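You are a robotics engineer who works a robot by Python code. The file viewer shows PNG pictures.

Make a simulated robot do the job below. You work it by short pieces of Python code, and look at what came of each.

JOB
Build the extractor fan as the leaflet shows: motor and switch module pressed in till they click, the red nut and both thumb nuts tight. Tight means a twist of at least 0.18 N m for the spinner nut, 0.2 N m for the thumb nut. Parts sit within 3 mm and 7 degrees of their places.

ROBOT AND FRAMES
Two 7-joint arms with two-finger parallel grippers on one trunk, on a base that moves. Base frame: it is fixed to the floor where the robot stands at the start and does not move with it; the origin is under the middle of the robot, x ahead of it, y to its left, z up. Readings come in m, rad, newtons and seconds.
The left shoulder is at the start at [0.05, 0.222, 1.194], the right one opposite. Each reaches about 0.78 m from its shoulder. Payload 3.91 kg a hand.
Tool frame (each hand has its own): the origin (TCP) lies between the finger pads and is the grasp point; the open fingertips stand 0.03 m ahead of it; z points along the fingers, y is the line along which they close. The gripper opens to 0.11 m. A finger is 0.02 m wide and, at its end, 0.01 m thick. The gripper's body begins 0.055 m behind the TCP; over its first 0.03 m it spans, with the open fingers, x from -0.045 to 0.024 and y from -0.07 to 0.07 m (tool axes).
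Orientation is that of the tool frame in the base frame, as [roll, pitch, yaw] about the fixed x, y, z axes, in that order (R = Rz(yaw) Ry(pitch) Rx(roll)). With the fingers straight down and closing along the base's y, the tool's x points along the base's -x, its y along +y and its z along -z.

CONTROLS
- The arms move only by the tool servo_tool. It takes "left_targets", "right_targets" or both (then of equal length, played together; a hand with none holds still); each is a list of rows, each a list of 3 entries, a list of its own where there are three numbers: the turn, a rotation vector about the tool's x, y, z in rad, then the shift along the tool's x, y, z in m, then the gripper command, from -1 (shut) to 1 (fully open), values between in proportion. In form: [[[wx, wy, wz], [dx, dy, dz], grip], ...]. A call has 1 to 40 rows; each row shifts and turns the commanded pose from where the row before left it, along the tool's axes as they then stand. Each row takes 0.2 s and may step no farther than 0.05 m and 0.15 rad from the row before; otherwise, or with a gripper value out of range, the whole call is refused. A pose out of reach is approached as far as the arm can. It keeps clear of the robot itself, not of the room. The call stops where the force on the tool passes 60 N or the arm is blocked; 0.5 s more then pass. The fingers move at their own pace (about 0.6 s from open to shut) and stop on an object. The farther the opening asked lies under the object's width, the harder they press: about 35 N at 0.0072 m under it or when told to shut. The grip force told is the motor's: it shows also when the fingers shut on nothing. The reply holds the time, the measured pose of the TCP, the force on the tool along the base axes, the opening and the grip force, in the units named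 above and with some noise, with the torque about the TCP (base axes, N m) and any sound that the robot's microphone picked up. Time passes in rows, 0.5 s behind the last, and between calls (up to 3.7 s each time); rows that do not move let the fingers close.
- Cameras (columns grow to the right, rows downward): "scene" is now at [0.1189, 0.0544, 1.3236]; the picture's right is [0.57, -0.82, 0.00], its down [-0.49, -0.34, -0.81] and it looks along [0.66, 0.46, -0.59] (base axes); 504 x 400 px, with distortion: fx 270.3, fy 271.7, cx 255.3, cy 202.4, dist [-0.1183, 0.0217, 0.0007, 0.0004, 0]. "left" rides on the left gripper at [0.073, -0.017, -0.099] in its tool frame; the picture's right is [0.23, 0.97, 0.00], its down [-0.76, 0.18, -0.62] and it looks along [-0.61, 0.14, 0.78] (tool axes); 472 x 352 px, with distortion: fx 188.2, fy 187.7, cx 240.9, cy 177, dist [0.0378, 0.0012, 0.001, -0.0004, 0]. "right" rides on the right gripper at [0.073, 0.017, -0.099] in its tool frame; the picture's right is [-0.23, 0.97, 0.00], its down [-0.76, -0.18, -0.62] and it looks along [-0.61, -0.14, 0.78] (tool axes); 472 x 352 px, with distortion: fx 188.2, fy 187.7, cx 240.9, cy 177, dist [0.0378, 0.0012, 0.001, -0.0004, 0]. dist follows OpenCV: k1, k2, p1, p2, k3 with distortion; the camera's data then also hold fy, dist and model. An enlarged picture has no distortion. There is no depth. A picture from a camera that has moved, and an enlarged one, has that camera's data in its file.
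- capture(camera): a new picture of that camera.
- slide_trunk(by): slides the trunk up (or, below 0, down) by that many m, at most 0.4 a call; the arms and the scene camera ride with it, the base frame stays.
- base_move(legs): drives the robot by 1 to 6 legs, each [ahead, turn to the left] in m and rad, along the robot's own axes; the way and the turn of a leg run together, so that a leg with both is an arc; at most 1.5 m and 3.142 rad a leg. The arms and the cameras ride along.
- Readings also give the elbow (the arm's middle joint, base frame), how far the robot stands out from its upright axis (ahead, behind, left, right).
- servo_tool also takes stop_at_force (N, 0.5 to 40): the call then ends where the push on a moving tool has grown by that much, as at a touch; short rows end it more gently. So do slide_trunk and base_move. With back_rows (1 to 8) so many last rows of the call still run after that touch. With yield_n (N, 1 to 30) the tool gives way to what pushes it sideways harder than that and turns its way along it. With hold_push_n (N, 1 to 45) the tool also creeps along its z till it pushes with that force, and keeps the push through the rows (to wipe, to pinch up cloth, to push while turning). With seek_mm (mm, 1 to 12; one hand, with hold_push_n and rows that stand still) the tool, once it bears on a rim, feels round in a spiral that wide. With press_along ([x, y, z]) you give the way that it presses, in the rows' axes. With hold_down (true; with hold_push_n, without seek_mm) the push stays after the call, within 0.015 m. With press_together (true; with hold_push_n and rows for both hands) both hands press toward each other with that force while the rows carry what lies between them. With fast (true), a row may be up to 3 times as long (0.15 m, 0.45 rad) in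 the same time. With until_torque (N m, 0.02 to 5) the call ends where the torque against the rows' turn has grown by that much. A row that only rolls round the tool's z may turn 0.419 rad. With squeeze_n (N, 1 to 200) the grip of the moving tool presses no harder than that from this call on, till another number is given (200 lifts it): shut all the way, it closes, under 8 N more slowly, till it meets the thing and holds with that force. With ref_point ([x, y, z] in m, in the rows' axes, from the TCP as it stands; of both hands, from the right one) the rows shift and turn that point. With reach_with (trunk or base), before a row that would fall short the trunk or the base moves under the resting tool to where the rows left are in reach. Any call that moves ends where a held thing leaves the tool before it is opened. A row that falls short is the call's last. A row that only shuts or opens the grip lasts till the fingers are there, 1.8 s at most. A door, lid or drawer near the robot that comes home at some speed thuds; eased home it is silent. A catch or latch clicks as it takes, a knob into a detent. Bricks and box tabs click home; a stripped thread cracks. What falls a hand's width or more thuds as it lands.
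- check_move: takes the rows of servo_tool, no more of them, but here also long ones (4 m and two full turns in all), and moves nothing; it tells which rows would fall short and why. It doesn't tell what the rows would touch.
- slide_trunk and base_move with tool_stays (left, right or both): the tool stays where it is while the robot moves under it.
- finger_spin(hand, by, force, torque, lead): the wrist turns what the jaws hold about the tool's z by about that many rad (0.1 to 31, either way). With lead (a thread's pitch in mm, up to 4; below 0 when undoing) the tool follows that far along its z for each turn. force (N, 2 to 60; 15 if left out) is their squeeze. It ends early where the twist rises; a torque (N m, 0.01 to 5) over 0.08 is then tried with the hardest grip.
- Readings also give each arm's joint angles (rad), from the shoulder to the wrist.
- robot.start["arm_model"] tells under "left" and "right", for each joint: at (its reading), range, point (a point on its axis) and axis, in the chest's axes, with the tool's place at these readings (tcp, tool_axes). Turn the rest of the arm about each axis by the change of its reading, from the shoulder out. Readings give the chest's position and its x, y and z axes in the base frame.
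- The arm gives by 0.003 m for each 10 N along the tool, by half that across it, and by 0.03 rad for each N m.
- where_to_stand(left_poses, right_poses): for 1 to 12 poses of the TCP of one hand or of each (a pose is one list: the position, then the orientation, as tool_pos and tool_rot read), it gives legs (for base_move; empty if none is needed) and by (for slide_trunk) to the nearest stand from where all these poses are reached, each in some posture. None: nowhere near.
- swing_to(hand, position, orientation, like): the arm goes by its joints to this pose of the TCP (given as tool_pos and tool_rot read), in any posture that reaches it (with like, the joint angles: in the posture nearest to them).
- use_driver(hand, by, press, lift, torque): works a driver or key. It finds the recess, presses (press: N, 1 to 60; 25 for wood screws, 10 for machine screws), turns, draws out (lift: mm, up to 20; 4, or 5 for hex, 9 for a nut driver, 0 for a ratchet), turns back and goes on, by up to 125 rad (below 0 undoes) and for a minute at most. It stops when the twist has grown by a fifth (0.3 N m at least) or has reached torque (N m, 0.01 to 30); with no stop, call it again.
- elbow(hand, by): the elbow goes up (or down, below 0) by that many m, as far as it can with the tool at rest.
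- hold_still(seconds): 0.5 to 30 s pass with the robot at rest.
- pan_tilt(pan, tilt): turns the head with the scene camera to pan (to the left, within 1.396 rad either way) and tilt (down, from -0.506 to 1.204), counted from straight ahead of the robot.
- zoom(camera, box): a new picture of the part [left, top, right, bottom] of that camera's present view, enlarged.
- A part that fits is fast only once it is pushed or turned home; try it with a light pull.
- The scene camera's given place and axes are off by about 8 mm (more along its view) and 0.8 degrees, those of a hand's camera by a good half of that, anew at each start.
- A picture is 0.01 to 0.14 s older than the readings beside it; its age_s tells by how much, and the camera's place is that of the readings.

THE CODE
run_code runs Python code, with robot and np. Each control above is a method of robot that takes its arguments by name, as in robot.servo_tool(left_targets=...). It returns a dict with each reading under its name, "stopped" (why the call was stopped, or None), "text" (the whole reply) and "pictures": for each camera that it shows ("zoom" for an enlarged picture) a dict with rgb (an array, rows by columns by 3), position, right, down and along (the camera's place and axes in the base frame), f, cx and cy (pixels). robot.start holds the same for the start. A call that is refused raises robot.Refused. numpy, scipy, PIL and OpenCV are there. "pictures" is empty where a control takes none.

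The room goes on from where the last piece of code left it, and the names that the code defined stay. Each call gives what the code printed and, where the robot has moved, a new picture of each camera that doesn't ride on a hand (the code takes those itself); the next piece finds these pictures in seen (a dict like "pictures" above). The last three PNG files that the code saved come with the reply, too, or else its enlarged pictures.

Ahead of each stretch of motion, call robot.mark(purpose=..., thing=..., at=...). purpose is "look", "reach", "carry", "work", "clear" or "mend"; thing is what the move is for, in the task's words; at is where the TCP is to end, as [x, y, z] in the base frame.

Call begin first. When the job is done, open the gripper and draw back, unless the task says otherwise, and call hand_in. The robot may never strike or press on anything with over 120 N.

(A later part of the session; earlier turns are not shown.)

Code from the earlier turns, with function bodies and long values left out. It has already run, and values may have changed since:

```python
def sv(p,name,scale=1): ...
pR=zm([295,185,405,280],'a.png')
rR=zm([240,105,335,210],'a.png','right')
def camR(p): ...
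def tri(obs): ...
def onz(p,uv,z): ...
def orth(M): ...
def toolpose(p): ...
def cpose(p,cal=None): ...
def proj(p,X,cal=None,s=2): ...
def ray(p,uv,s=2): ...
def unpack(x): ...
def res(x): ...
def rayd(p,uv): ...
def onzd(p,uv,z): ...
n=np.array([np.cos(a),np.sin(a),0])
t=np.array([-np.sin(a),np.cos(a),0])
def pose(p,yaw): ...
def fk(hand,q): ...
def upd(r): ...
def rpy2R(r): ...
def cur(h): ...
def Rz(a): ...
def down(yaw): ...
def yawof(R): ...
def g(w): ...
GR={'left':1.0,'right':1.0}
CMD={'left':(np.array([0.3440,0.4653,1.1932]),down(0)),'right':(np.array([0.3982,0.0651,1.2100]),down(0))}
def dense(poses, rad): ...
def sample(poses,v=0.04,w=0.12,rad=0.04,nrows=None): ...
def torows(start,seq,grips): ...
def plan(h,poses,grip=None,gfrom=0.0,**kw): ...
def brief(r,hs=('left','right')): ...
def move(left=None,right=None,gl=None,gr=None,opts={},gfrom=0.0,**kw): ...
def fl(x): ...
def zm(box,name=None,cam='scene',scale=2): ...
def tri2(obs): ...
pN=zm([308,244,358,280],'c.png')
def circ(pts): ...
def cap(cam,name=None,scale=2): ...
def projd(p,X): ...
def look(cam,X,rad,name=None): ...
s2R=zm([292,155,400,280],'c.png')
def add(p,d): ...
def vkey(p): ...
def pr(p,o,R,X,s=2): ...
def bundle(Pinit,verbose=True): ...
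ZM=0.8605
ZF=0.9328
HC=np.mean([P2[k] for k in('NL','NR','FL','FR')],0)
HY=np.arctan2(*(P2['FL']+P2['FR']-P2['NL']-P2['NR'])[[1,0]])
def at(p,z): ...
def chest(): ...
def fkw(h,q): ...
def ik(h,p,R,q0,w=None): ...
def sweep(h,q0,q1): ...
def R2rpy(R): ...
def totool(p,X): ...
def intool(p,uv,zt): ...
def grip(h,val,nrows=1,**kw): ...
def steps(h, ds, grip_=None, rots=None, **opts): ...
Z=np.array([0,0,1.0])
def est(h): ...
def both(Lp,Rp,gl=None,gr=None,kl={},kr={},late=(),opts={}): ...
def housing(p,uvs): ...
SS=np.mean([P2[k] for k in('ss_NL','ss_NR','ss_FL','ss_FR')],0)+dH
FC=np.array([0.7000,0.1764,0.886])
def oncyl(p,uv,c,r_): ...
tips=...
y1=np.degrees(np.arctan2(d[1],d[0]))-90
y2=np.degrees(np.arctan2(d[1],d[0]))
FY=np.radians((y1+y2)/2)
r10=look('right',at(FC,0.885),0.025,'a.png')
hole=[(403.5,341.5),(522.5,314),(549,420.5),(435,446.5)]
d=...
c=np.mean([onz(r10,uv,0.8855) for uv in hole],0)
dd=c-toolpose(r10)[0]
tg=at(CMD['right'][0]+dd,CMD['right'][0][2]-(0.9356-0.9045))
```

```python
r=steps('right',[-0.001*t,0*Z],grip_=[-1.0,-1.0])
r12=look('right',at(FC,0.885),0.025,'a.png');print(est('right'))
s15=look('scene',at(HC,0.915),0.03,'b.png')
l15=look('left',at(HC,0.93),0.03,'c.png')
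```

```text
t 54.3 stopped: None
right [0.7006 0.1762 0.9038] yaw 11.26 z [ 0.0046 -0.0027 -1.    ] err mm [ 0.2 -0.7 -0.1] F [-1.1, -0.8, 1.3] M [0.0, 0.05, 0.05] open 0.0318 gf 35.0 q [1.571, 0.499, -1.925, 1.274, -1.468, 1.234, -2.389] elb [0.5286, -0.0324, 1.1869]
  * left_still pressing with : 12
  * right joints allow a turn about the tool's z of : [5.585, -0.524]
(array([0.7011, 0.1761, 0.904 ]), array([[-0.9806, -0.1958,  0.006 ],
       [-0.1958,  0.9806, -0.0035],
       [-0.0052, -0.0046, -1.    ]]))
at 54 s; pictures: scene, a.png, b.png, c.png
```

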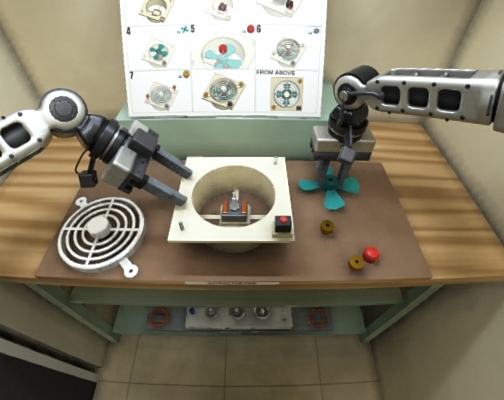

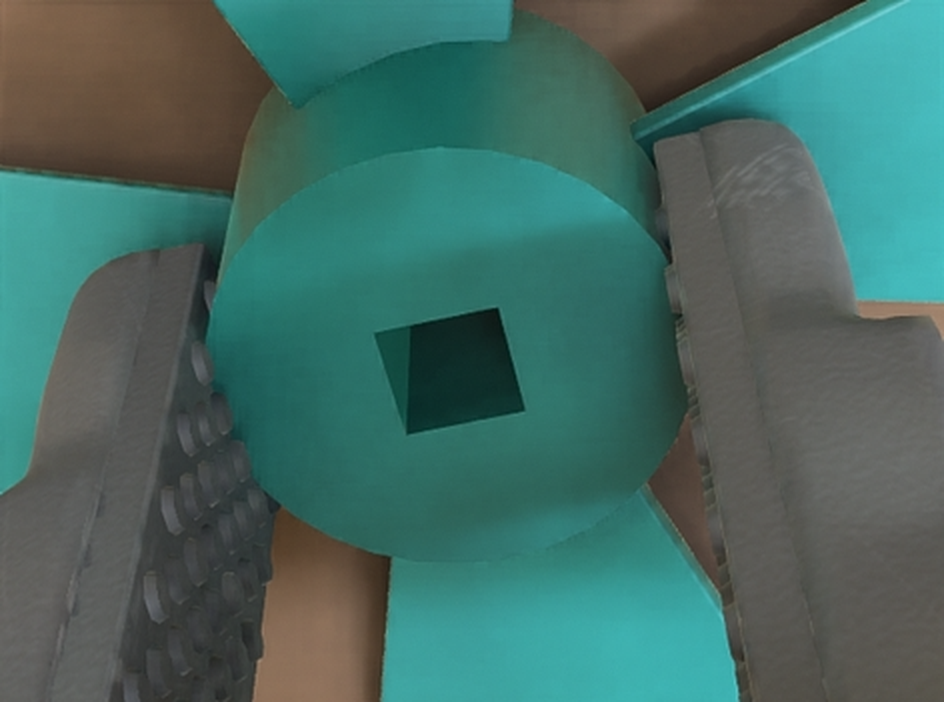

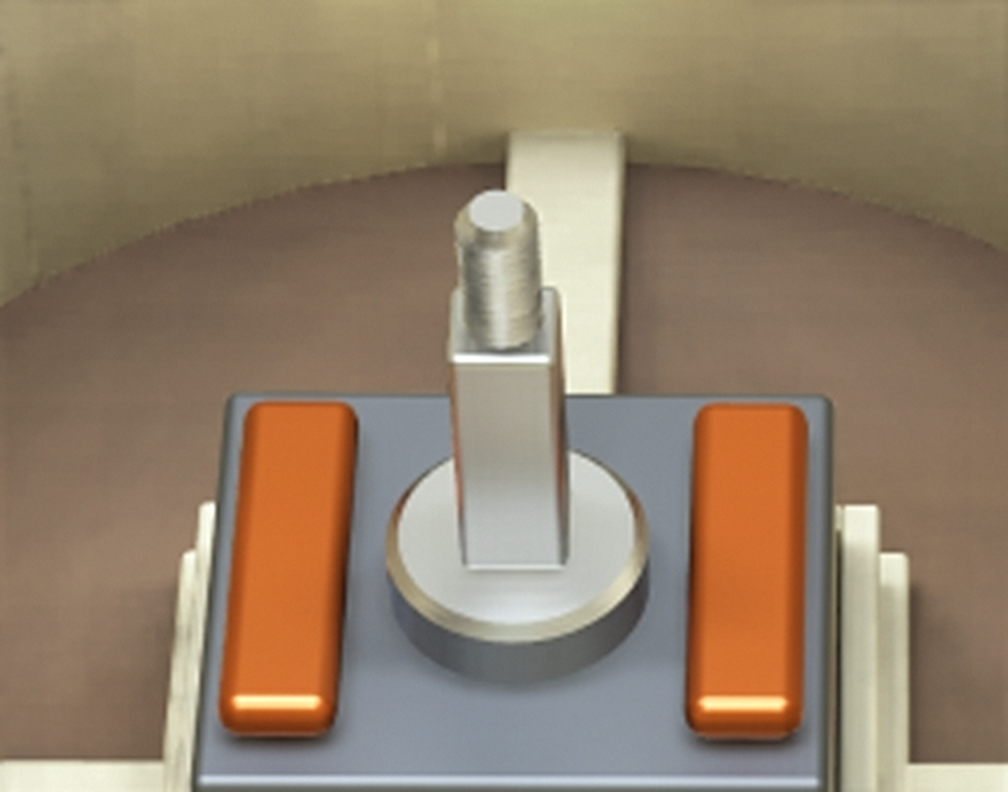

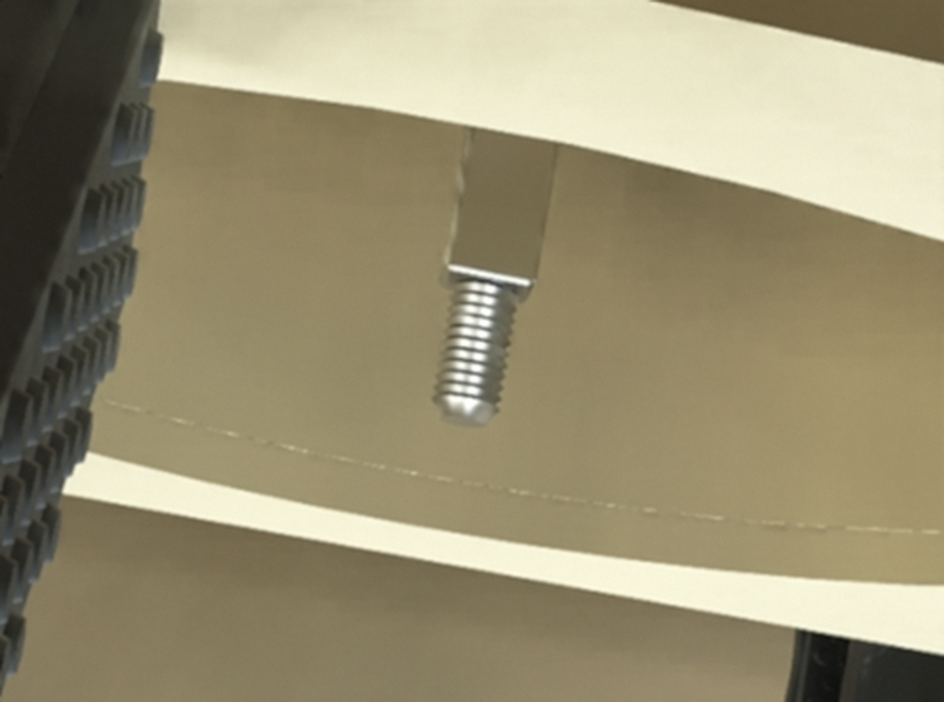

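```python
cs=[intool(r12,uv,0.0190) for uv in [(374,333.5),(498,307),(525,410.5),(407,435)]];d=cs[1]+cs[2]-cs[0]-cs[3];e=cs[0]+cs[1]-cs[2]-cs[3]
ho=np.mean(cs,0);print(ho,np.degrees(np.arctan2(-d[0],d[1])),np.degrees(np.arctan2(e[1],e[0])))
ST,e_=tri([(s15,(497,211)),(l15,(464,418))]);print(ST,e_,onz(s15,(497,211),0.9358))
l16=look('left',at(ST,0.93),0.012,'c.png')
tg=at(ST,0)-down(HY)@np.array([ho[0],ho[1],0])
robot.mark(purpose='carry',thing='fan',at=fl(at(tg,0.984)))
r=move(right=[(at(CMD['right'][0],1.025),down(HY)),(at(tg,1.025),down(HY)),(at(tg,0.984),down(HY))],v=0.035,rad=0.03)
print(est('right'),tg)
l17=look('left',at(ST,0.945),0.03,'a.png')
r17=look('right',at(ST,0.94),0.09,'b.png')
```

```text
[ 0.0011 -0.0002  0.019 ] -0.24974467086337407 -0.06047895518789904
[0.5769 0.3614 0.9353] [np.float64(0.1), np.float64(0.1)] [0.5763 0.3613 0.9358]
t 57.2 stopped: None
right [0.5768 0.3617 0.9826] yaw 11.26 z [ 0.0005 -0.0025 -1.    ] err mm [-1.1 -0.1 -1.4] F [-0.6, -0.8, -0.6] M [0.02, 0.01, 0.0] open 0.0318 gf 35.2 q [1.724, 0.108, -1.848, 1.429, -1.377, 1.342, -1.871] elb [0.5253, 0.0874, 1.2355]
  * left_still pressing with : 12
  * right joints allow a turn about the tool's z of : [5.236, -1.047]
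(array([0.5769, 0.3602, 0.9824]), array([[-0.9807, -0.1957,  0.001 ],
       [-0.1957,  0.9807, -0.0034],
       [-0.0004, -0.0035, -1.    ]])) [0.5779 0.3618 0.    ]
at 57 s; pictures: scene, c.png, a.png, b.png
```

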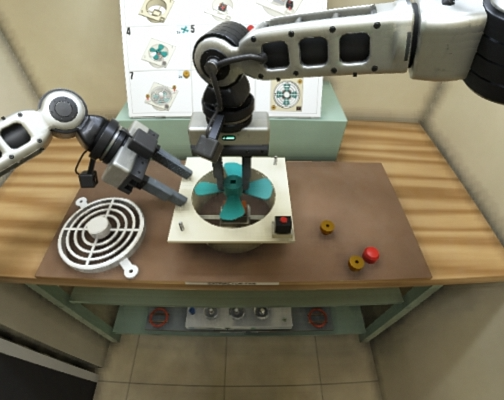

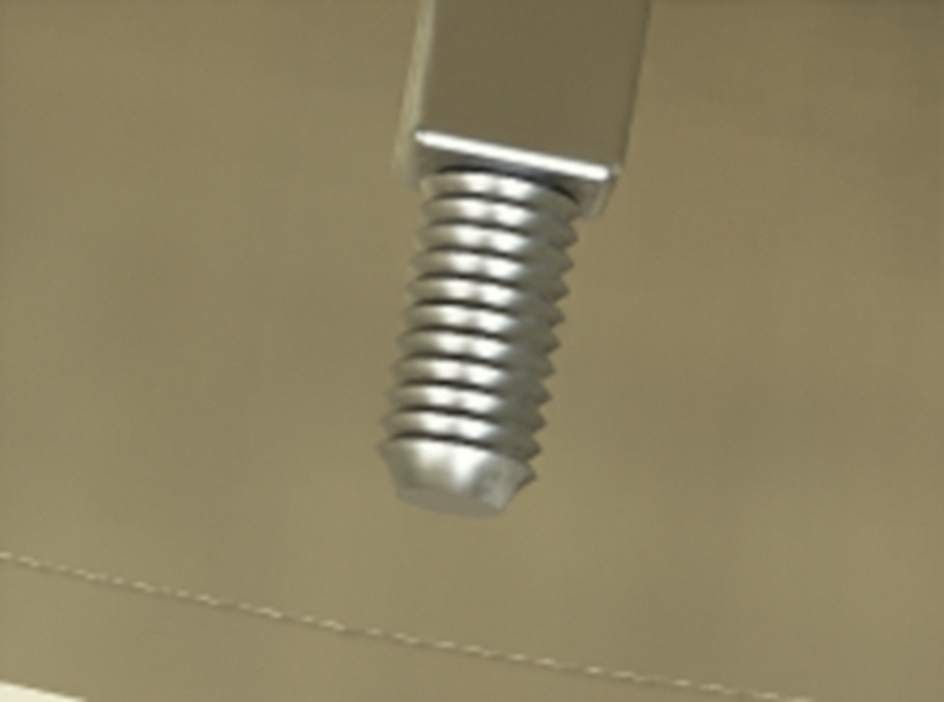

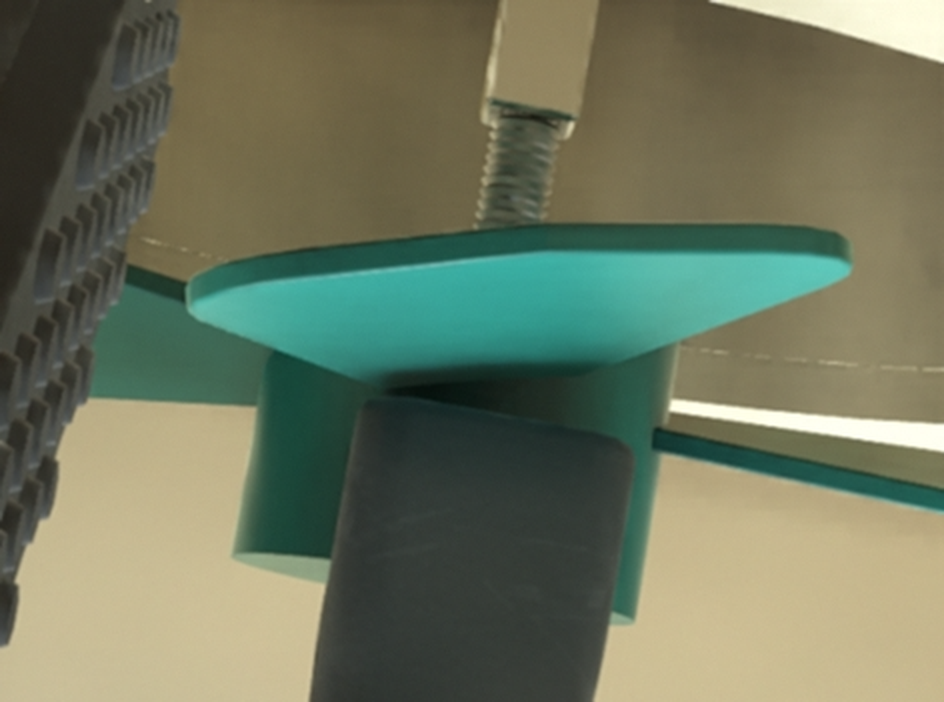

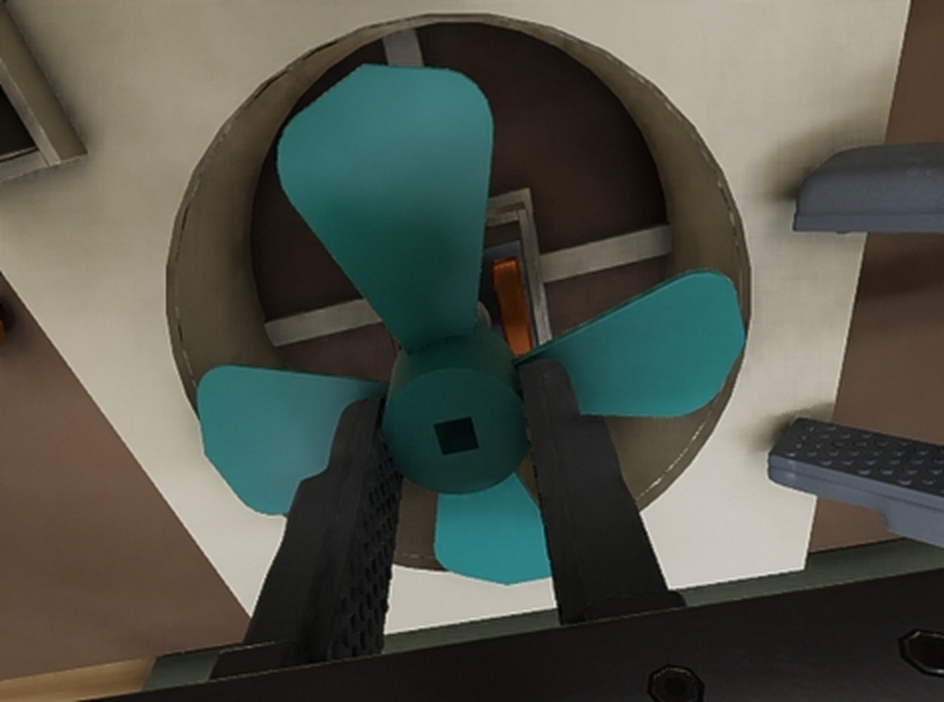

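```python
def onpl(p,uv,X,nrm):
    o,d=ray(p,uv);return o+d*((X-o)@nrm)/(d@nrm)
def nt(X): return np.round([1000*(X-ST)@n,1000*(X-ST)@t,1000*X[2]],2)
print([nt(onpl(l17,uv,ST,t)) for uv in [(232,556),(636,621),(481,182),(552,195)]])
print(circ([onz(r17,uv,ZF) for uv in [(167,290),(460,13),(751,290),(200,165),(690,130),(420,569),(680,480)]]))
cs=[intool(r17,uv,0.0190) for uv in [(434,424),(472,417),(480,447),(444,455)]];print(np.mean(cs,0),toolpose(r17)[0])
s17=look('scene',at(ST,0.95),0.045,'a.png')
```

```text
[array([-16.86,  -0.  , 965.27]), array([ 17.11,  -0.  , 964.9 ]), array([ -2.11,   0.  , 930.33]), array([  4.02,  -0.  , 930.25])]
(array([0.5771, 0.3589]), np.float64(0.0762568829438079), array([ 0.12,  0.38, -0.13,  0.06, -0.69, -0.44,  0.7 ]))
[ 0.0011 -0.      0.019 ] [0.5771 0.3587 0.9826]
at 57 s; pictures: a.png
```

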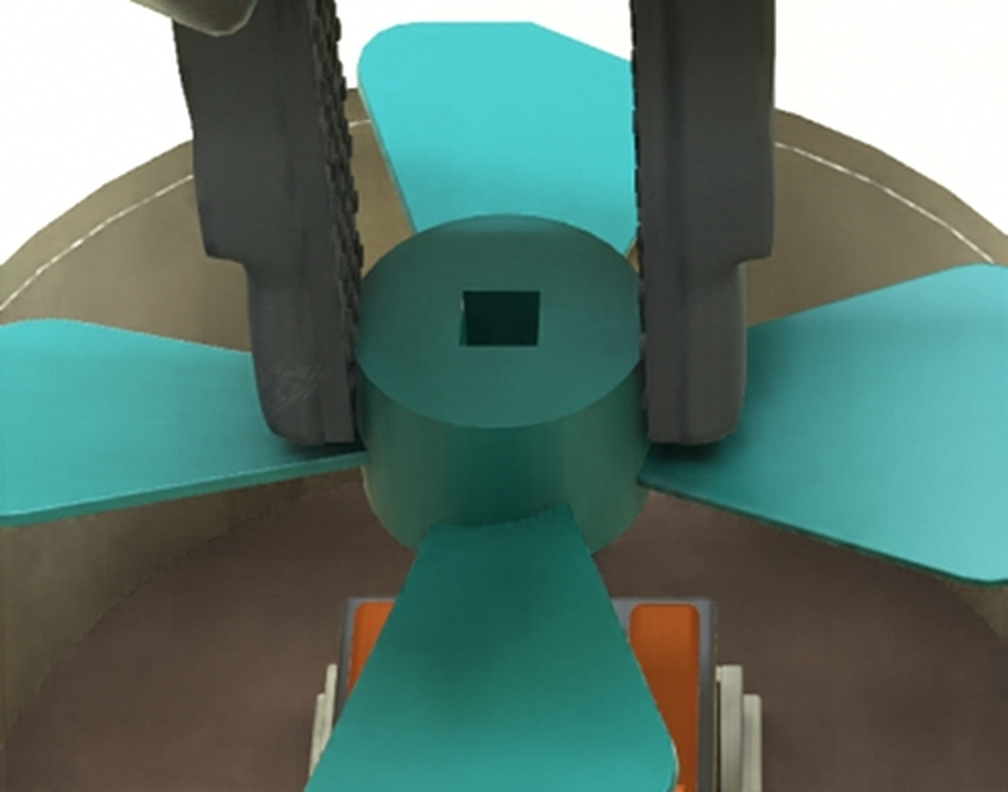

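```python
hh=nt(onpl(s17,(501,319),ST,n));mm=[nt(onz(s17,uv,0.8915)) for uv in [(346,598),(718,598)]];print(hh,mm)
dt_=((mm[0][1]+mm[1][1])/2-hh[1])/1000;print(dt_)
assert abs(dt_)<0.002
robot.mark(purpose='carry',thing='fan',at=fl(at(tg,0.942)))
r=steps('right',[0.0009*n+dt_*t-0.002*Z]+[-0.004*Z]*3+[-0.002*Z]*3+[-0.004*Z]*4+[-0.002*Z]*4,stop_at_force=5)
print(est('right'))
r18=look('right',at(ST,0.93),0.03,'a.png')
s18=look('scene',at(ST,0.92),0.04,'b.png')
l18=look('left',at(ST,0.93),0.03,'c.png')
```

```text
[ -0.    -0.14 962.77] [array([ 20.12,  23.85, 891.5 ]), array([ 20.38, -24.27, 891.5 ])]
-6.999999999999906e-05
t 60.9 stopped: stopped in row 15 (right hand): the force on the tool changed by as much as was asked; the commanded pose now lies on the row's line, as far along as the tool got
right [0.5791 0.3611 0.9413] yaw 11.26 z [-0.0001 -0.0047 -1.    ] err mm [ 0.3 -0.8  0. ] F [-1.1, -1.0, -0.8] M [0.0, 0.01, -0.01] open 0.0318 gf 34.8 q [1.651, 0.089, -1.89, 1.396, -1.431, 1.285, -1.874] elb [0.5305, 0.0898, 1.2135]
  * left_still pressing with : 12
  * right joints allow a turn about the tool's z of : [5.236, -1.047]
  * stopped in row 15 (right hand) : the force on the tool changed by as much as was asked; the commanded pose now lies on the row's line, as far along as the tool got
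(array([0.5787, 0.3609, 0.9419]), array([[-0.9807, -0.1957,  0.0011],
       [-0.1957,  0.9806, -0.0048],
       [-0.0001, -0.0049, -1.    ]]))
at 61 s; pictures: scene, a.png, b.png, c.png
```

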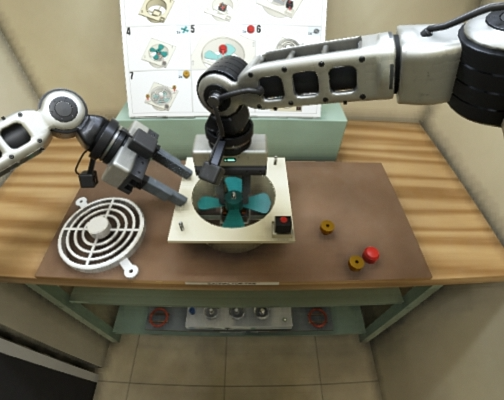

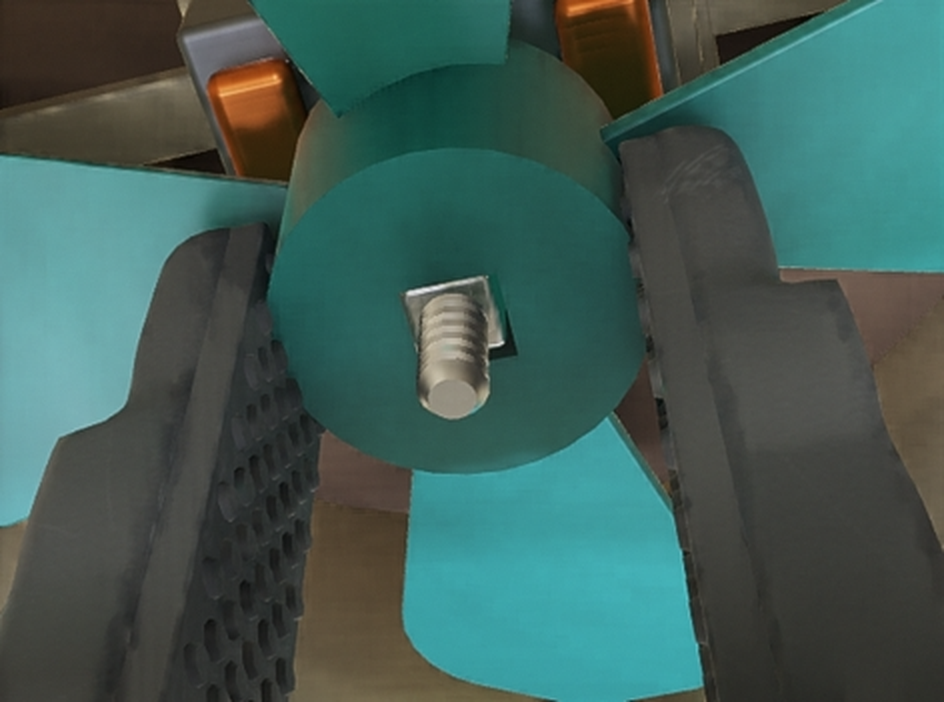

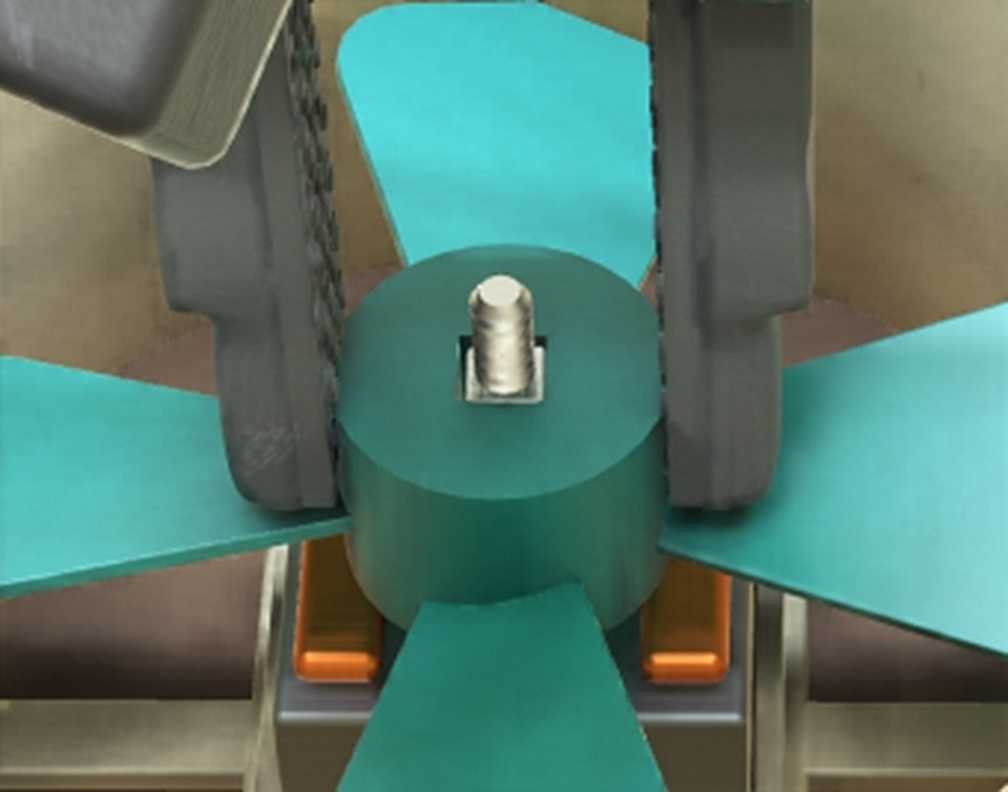

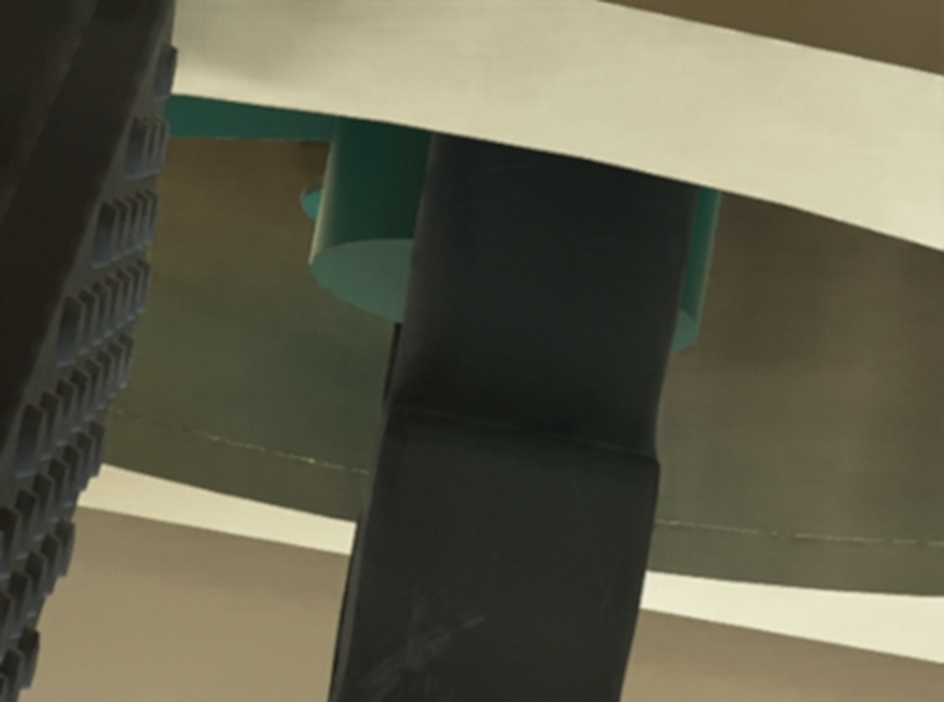

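```python
so=intool(r18,(453,399),0.9419-0.9355);e_=est('right');STr=e_[0]+e_[1]@so;print(so,STr)
CMD['right']=(e_[0],CMD['right'][1])
sR=look('scene',[0.525,0.11,0.875],0.045,'c.png')
RN=np.array([0.5345,0.0978,0.882]);RY=np.radians(-15)
robot.mark(purpose='clear',thing='fan',at=fl(at(ST,1.02)))
r=grip('right',g(0.046))
robot.mark(purpose='reach',thing='red nut',at=fl(at(RN,0.93)))
r=move(right=[(at(CMD['right'][0],1.035),down(HY)),(at(RN,1.02),down(RY)),(at(RN,0.93),down(RY))],v=0.04,rad=0.045)
r19=look('right',at(RN,0.878),0.04,'a.png')
s19=zm([160,148,300,255],'b.png')
print(est('right'))
```

```text
[ 0.0019 -0.0005  0.0064] [0.5769 0.36   0.9355]
t 61.5 stopped: None
right [0.5789 0.3614 0.9407] yaw 11.26 z [ 0.0009 -0.0045 -1.    ] err mm [ 0.2  0.5 -1.2] F [-0.8, -0.4, -0.1] M [0.03, 0.02, 0.01] open 0.0457 gf 0.1 q [1.649, 0.089, -1.89, 1.395, -1.433, 1.283, -1.874] elb [0.5307, 0.0903, 1.213]
  * left_mean force : [-1.02, 4.91, 12.47]
  * left_still pressing with : 12
  * right_mean force : [-0.26, -0.37, -0.47]
  * right joints allow a turn about the tool's z of : [5.236, -1.047]
t 64.4 stopped: None
right [0.5357 0.0964 0.9314] yaw -14.87 z [ 0.     -0.0037 -1.    ] err mm [ 1.2 -1.4  1.4] F [-0.2, -0.1, -0.6] M [-0.03, 0.02, 0.01] open 0.0457 gf 0.1 q [1.742, 1.0, -2.042, 2.152, -1.676, 1.25, -1.545] elb [0.4553, -0.164, 1.2133]
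  * left_still pressing with : 12
  * right joints allow a turn about the tool's z of : [4.538, -1.396]
(array([0.5362, 0.0966, 0.9319]), array([[-0.9666,  0.2561,  0.0017],
       [ 0.2561,  0.9666, -0.0024],
       [-0.0023, -0.0019, -1.    ]]))
at 64 s; pictures: scene, c.png, a.png, b.png
```

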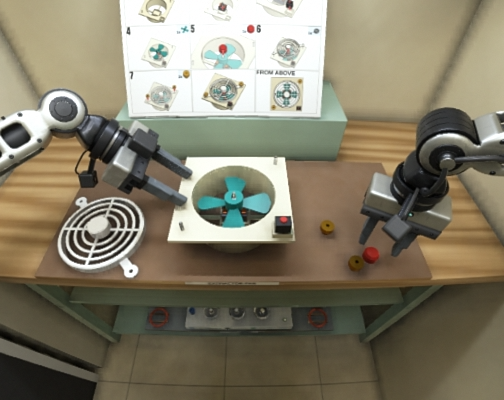

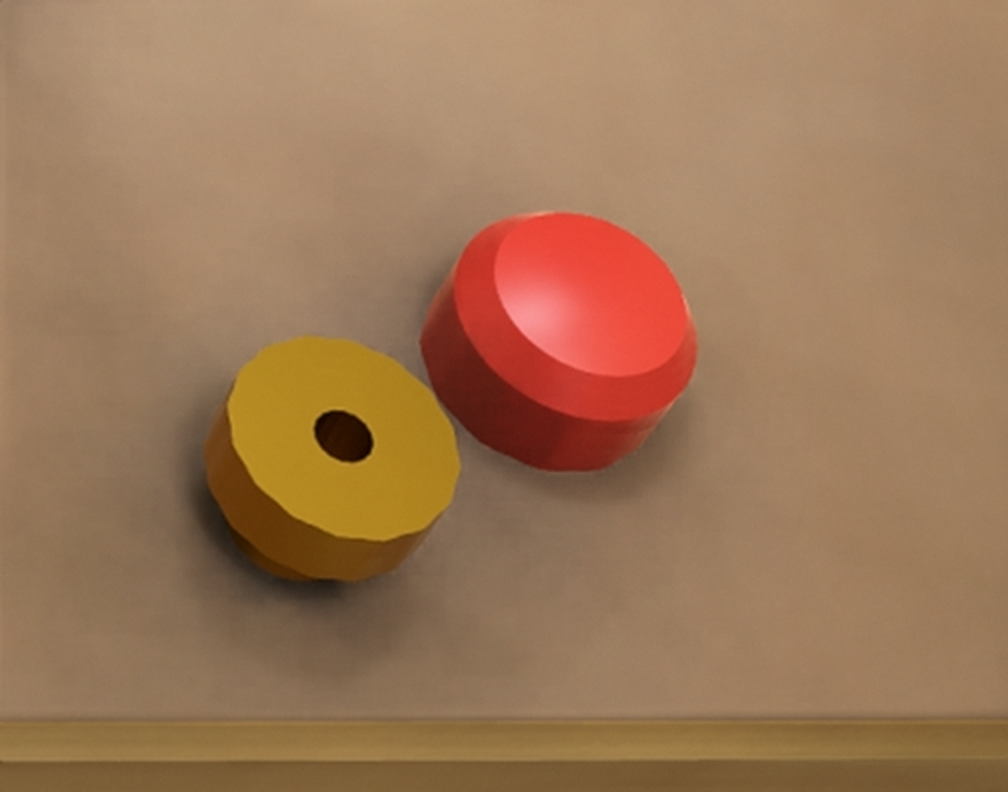

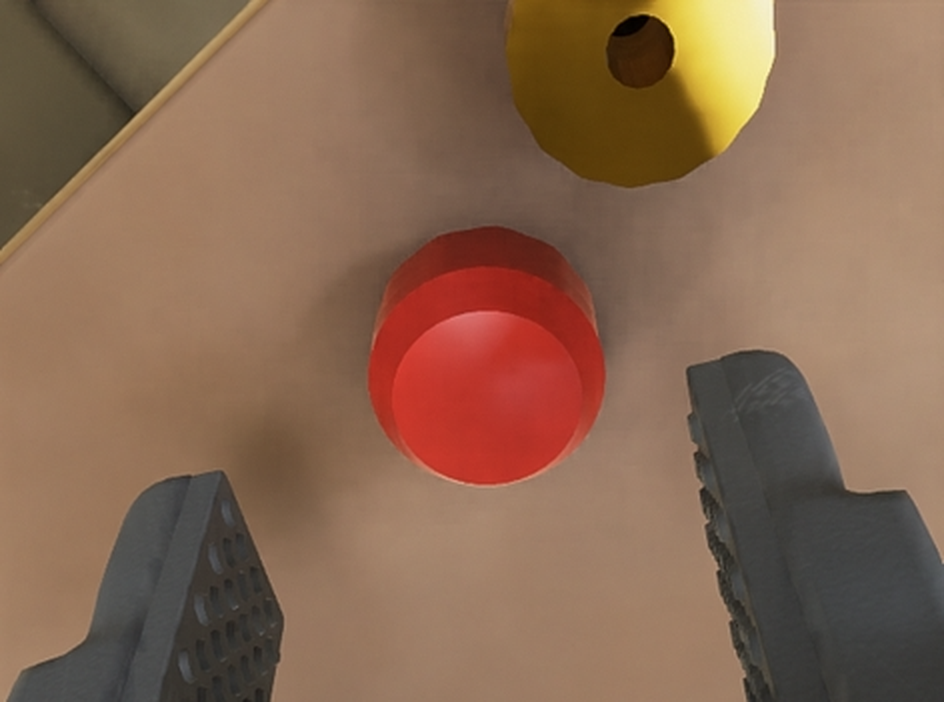

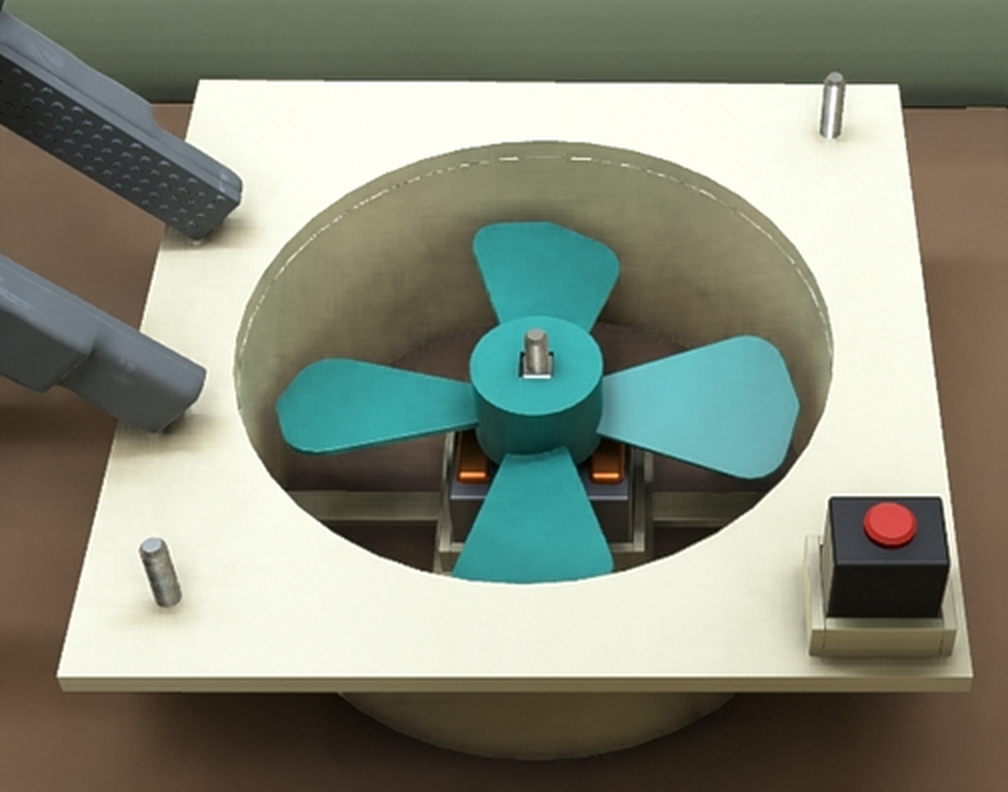

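```python
top=[(393,397),(487,311),(582,395),(488,484)];sh=[(369,372),(487,266),(605,370),(400,299),(570,296)];bo=[(490,226),(445,234),(535,236),(405,263),(570,265)]
for z in (0.8795,0.8805,0.8815): print('top',z,circ([onz(r19,uv,z) for uv in top]))
for z in (0.8745,0.8755): print('sh',z,circ([onz(r19,uv,z) for uv in sh]))
print('bot',circ([onz(r19,uv,ZM) for uv in bo]))
print(tri([(r19,(487.5,398)),(sR,(591,294)),(pN,(715,344))]),tri([(r19,(641,51)),(sR,(343,436)),(pN,(351,355))]))
c=circ([onz(r19,uv,0.8805) for uv in top])[0];dd=np.r_[c-toolpose(r19)[0][:2],0];print(dd)
tg=at(CMD['right'][0]+dd*0.7,CMD['right'][0][2]-(0.9319-0.8945))
robot.mark(purpose='reach',thing='red nut',at=fl(tg))
r=move(right=[(tg,down(RY))],gr=g(0.040),v=0.018)
r20=look('right',at(RN,0.875),0.03,'a.png');print(est('right'))
```

```text
top 0.8795 (array([0.5382, 0.098 ]), np.float64(0.011107546816670073), array([-0.01,  0.01, -0.01,  0.01]))
top 0.8805 (array([0.5377, 0.0982]), np.float64(0.011031947589089604), array([-0.01,  0.01, -0.01,  0.01]))
top 0.8815 (array([0.5373, 0.0984]), np.float64(0.010956348361500447), array([-0.01,  0.01, -0.01,  0.01]))
sh 0.8745 (array([0.5379, 0.098 ]), np.float64(0.014201012875388148), array([-0.06, -0.11,  0.01,  0.12,  0.03]))
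sh 0.8755 (array([0.5375, 0.0983]), np.float64(0.014107540097631639), array([-0.06, -0.11,  0.01,  0.12,  0.03]))
bot (array([0.5377, 0.0983]), np.float64(0.013353892398699588), array([-0.05, -0.01,  0.07,  0.01, -0.03]))
(array([0.5376, 0.098 , 0.8783]), [np.float64(0.6), np.float64(0.5), np.float64(0.4)]) (array([0.5107, 0.1295, 0.8811]), [np.float64(0.5), np.float64(0.5), np.float64(0.3)])
[0.0009 0.0016 0.    ]
t 65.8 stopped: None
right [0.5355 0.0991 0.8933] yaw -14.87 z [ 0.002  -0.0042 -1.    ] err mm [0.4 0.2 0.7] F [0.0, 0.0, 0.4] M [-0.01, -0.02, 0.0] open 0.0397 gf 0.0 q [1.669, 0.958, -2.1, 2.105, -1.763, 1.161, -1.517] elb [0.4666, -0.1525, 1.2018]
  * left_still pressing with : 12
  * right joints allow a turn about the tool's z of : [4.538, -1.396]
(array([0.5362, 0.0985, 0.8933]), array([[-0.9666,  0.2562,  0.0023],
       [ 0.2562,  0.9666, -0.0036],
       [-0.0032, -0.0029, -1.    ]]))
at 66 s; pictures: scene, a.png
```

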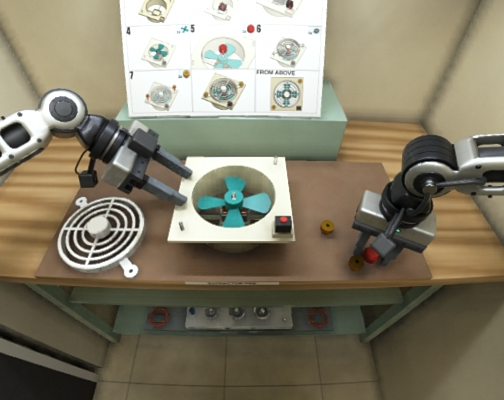

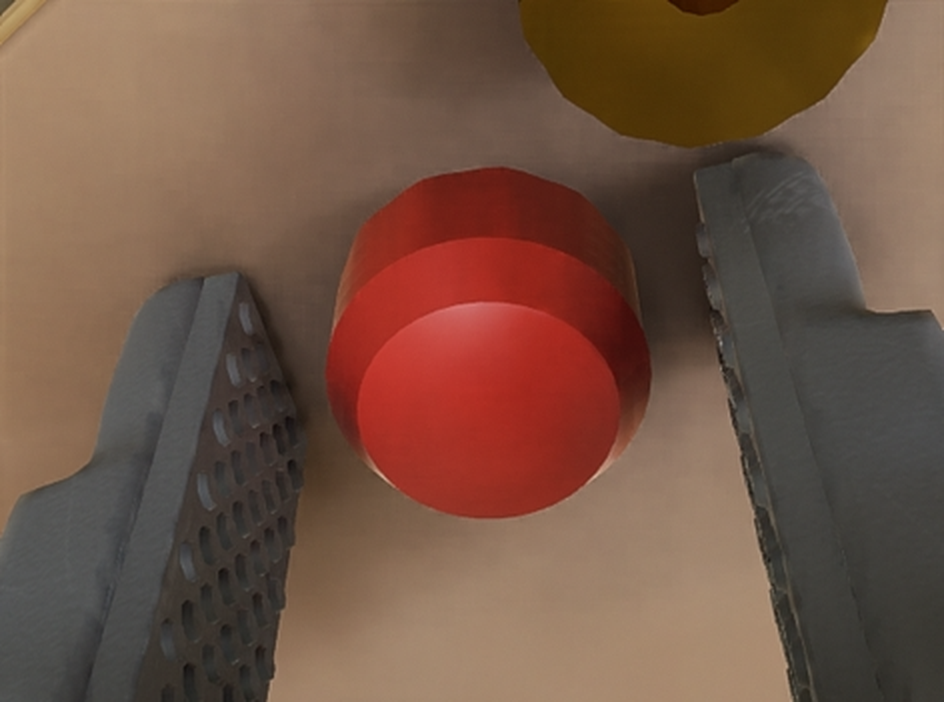

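```python
top=[(358,412),(488,302),(620,408),(490,518)]
for z in (0.012,0.013,0.014): print(z,circ([intool(r20,uv,z) for uv in top]))
c=circ([intool(r20,uv,0.0132) for uv in top])[0];dd=CMD['right'][1]@np.r_[c,0];print(dd)
assert np.linalg.norm(dd)<0.003
r=steps('right',[dd+0.0007*Z,0*Z],grip_=[GR['right'],-1.0])
r21=look('right',at(RN,0.875),0.03,'a.png');print(est('right'))
```

```text
0.012 (array([0.0007, 0.0002]), np.float64(0.010883709793342264), array([ 0.03, -0.03,  0.03, -0.03]))
0.013 (array([0.0001, 0.    ]), np.float64(0.01098646350431982), array([ 0.03, -0.03,  0.03, -0.03]))
0.014 (array([-0.0006, -0.0001]), np.float64(0.011089217215297376), array([ 0.03, -0.03,  0.03, -0.03]))
[ 0.0001 -0.      0.    ]
t 66.4 stopped: None
right [0.536  0.0995 0.8937] yaw -14.93 z [ 0.0047 -0.0019 -1.    ] err mm [0.8 0.6 0.4] F [0.3, -0.2, -1.1] M [0.0, -0.02, -0.03] open 0.0268 gf 35.1 q [1.669, 0.956, -2.098, 2.105, -1.763, 1.161, -1.517] elb [0.4638, -0.1542, 1.2022]
  * left_still pressing with : 12
  * right joints allow a turn about the tool's z of : [4.538, -1.396]
(array([0.5367, 0.099 , 0.8937]), array([[-0.9665,  0.2567,  0.0043],
       [ 0.2567,  0.9665, -0.0025],
       [-0.0048, -0.0013, -1.    ]]))
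at 66 s; pictures: scene, a.png
```

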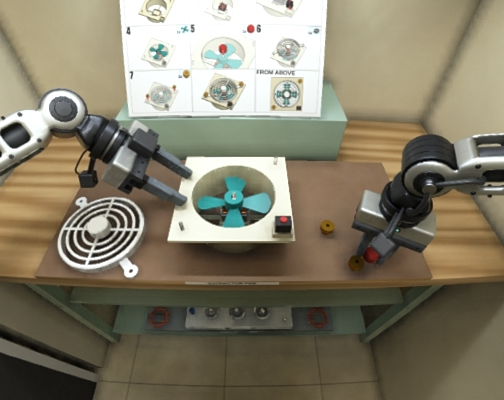

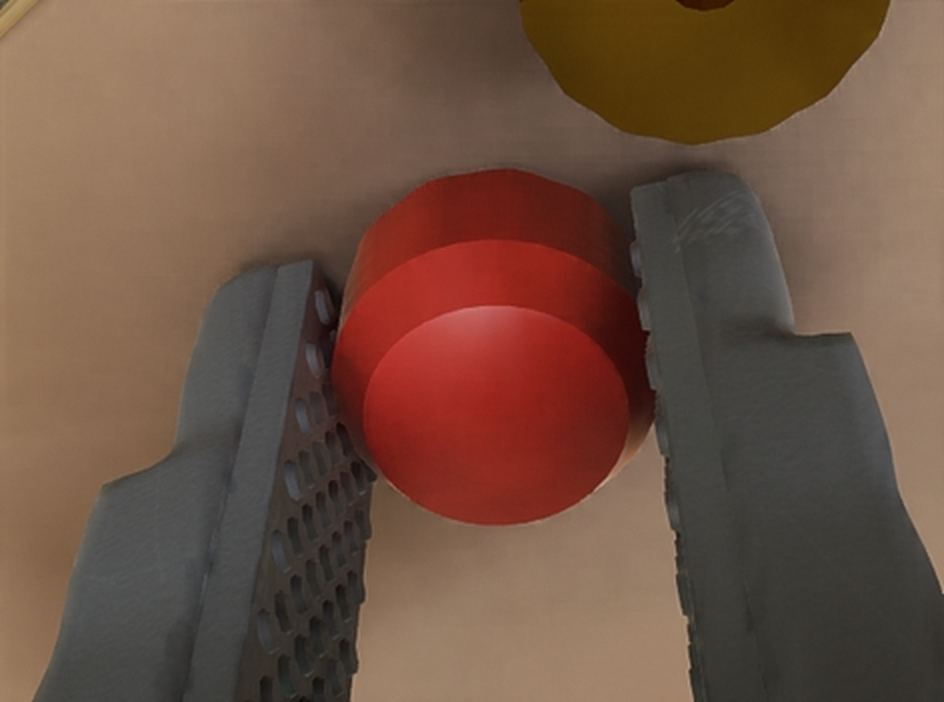

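```python
print(circ([intool(r21,uv,0.0136) for uv in [(364,415),(496,305),(628,413),(497,524)]]))
SC=np.array([0.5773,0.3608,0.9355]);NY=HY+np.radians(30)
robot.mark(purpose='carry',thing='red nut',at=fl(at(SC,0.975)))
r=move(right=[(at(CMD['right'][0],1.03),down(RY+0.1)),(at(SC,1.03),down(NY)),(at(SC,0.975),down(NY))],v=0.04,rad=0.045)
print(est('right'))
l22=look('left',at(ST,0.94),0.025,'a.png')
s22=look('scene',at(ST,0.94),0.025,'b.png')
r22=look('right',at(ST,0.94),0.03,'c.png')
```

```text
(array([-0.0002, -0.0001]), np.float64(0.011031628779340804), array([-0.01,  0.01, -0.01,  0.01]))
t 69.7 stopped: None
right [0.5782 0.3621 0.9759] yaw 41.12 z [ 0.0057 -0.0051 -1.    ] err mm [0.9 1.3 0.9] F [0.8, 0.4, -0.1] M [-0.04, -0.03, 0.01] open 0.0268 gf 34.9 q [1.702, 0.108, -1.836, 1.422, -1.405, 1.349, -2.389] elb [0.5288, 0.0862, 1.2279]
  * left_still pressing with : 12
  * right joints allow a turn about the tool's z of : [5.76, -0.524]
(array([0.5784, 0.3616, 0.9763]), array([[-0.7531, -0.6578,  0.0066],
       [-0.6579,  0.7531, -0.0051],
       [-0.0016, -0.0081, -1.    ]]))
at 70 s; pictures: scene, a.png, b.png, c.png
```

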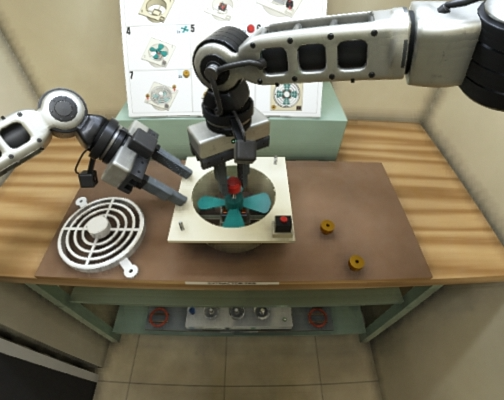

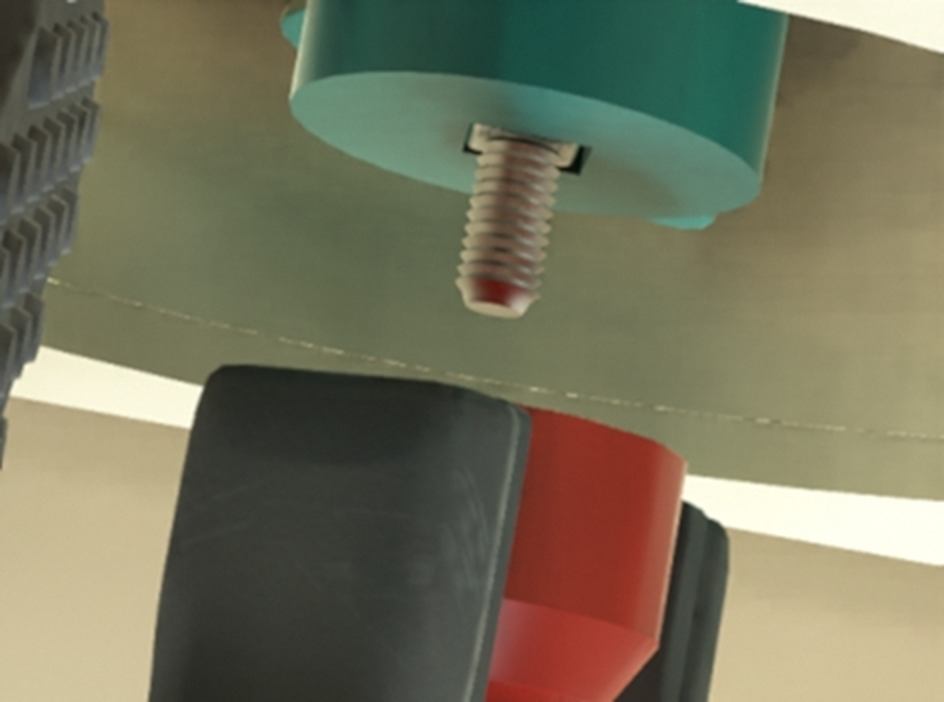

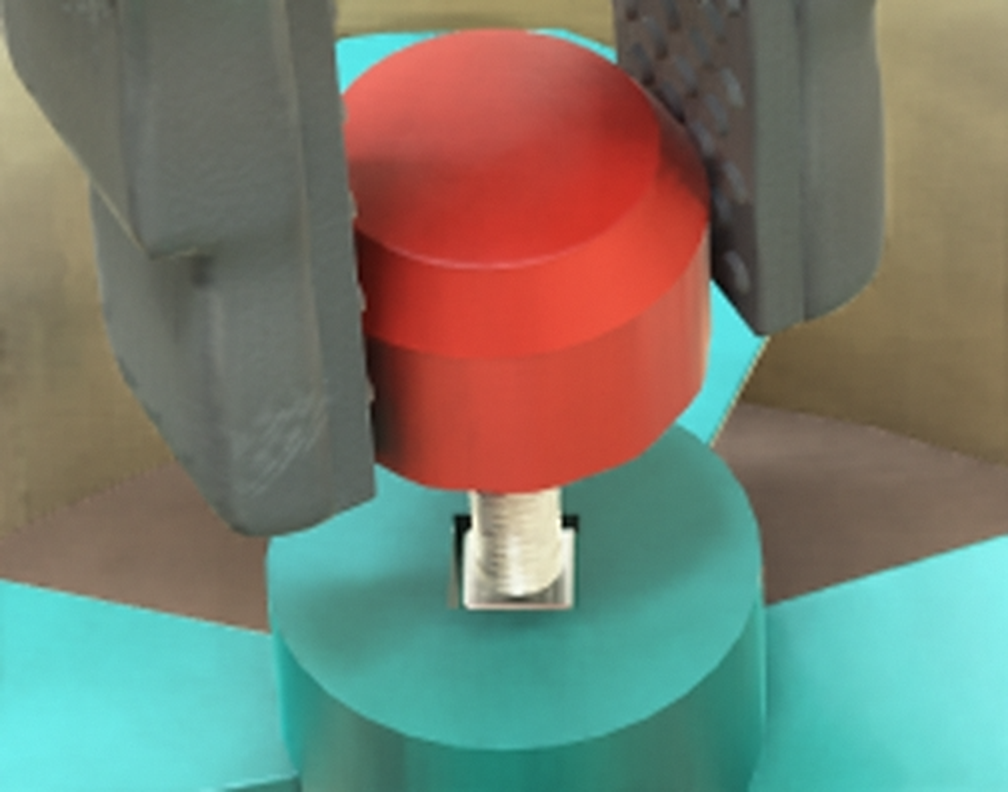

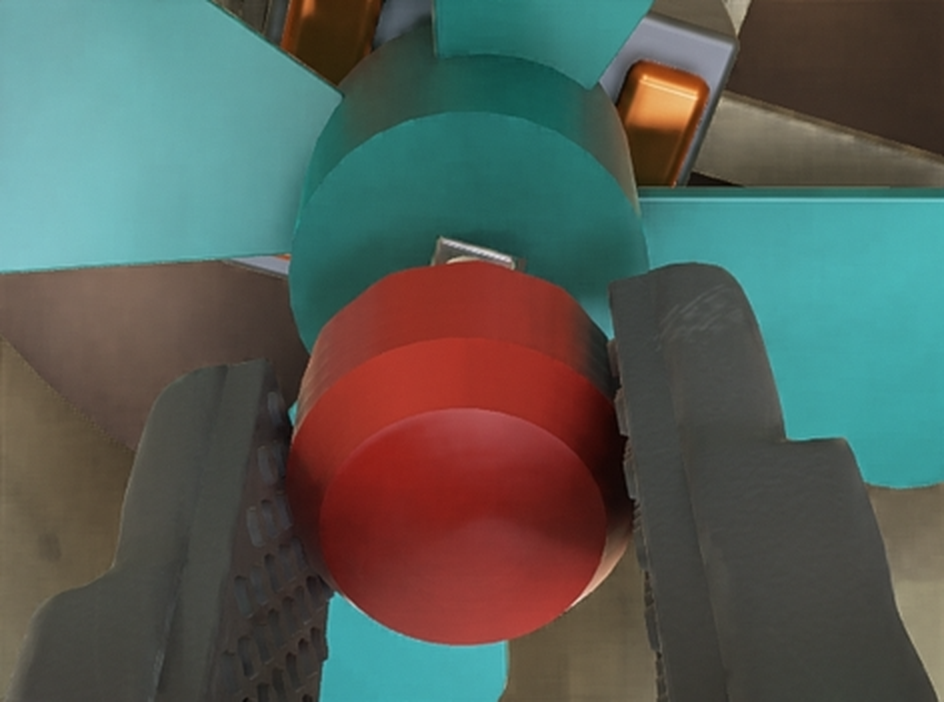

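```python
print('left',[nt(onpl(l22,uv,ST,t)) for uv in [(497,310),(659,640),(686,462)]])
c=circ([onz(s22,uv,0.9628) for uv in [(495,28),(661,145),(497,267),(345,95),(358,215),(600,240)]]);print('scene nut',nt(np.r_[c[0],0]),c[1:])
print('scene shaft',[nt(onz(s22,uv,0.9225)) for uv in [(463,610),(575,610)]],[nt(onpl(s22,uv,ST,n)) for uv in [(470,500),(561,500)]])
c=circ([onz(r22,uv,0.9628) for uv in [(320,528),(462,408),(607,525),(465,645)]]);print('r nut',nt(np.r_[c[0],0]),c[1:])
c=circ([onz(r22,uv,0.9229) for uv in [(289,285),(468,112),(648,255),(340,163),(595,160)]]);print('r hub',nt(np.r_[c[0],0]),c[1:])
print('r shaft',[nt(onz(r22,uv,0.9225)) for uv in [(440,237),(519,255)]])
```

```text
left [array([  1.19,  -0.  , 936.65]), array([ 16.51,  -0.  , 957.87]), array([ 16.33,  -0.  , 944.93])]
scene nut [ 1.19 -0.09  0.  ] (np.float64(0.010916623024638009), array([ 0.04, -0.18,  0.09,  0.11, -0.22,  0.16]))
scene shaft [array([ -3.53,   3.71, 922.5 ]), array([ -3.48,  -3.98, 922.5 ])] [array([ -0.  ,   3.05, 929.87]), array([  0.  ,  -3.16, 929.91])]
r nut [ 2.44 -0.26  0.  ] (np.float64(0.011181500581872969), array([ 0., -0.,  0., -0.]))
r hub [ 1.57 -0.26  0.  ] (np.float64(0.017327900235823722), array([ 0.02,  0.05,  0.  , -0.04, -0.02]))
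r shaft [array([ -2.64,  -4.38, 922.5 ]), array([ -3.01,   3.32, 922.5 ])]
at 70 s; pictures: none, as the robot has not moved
```

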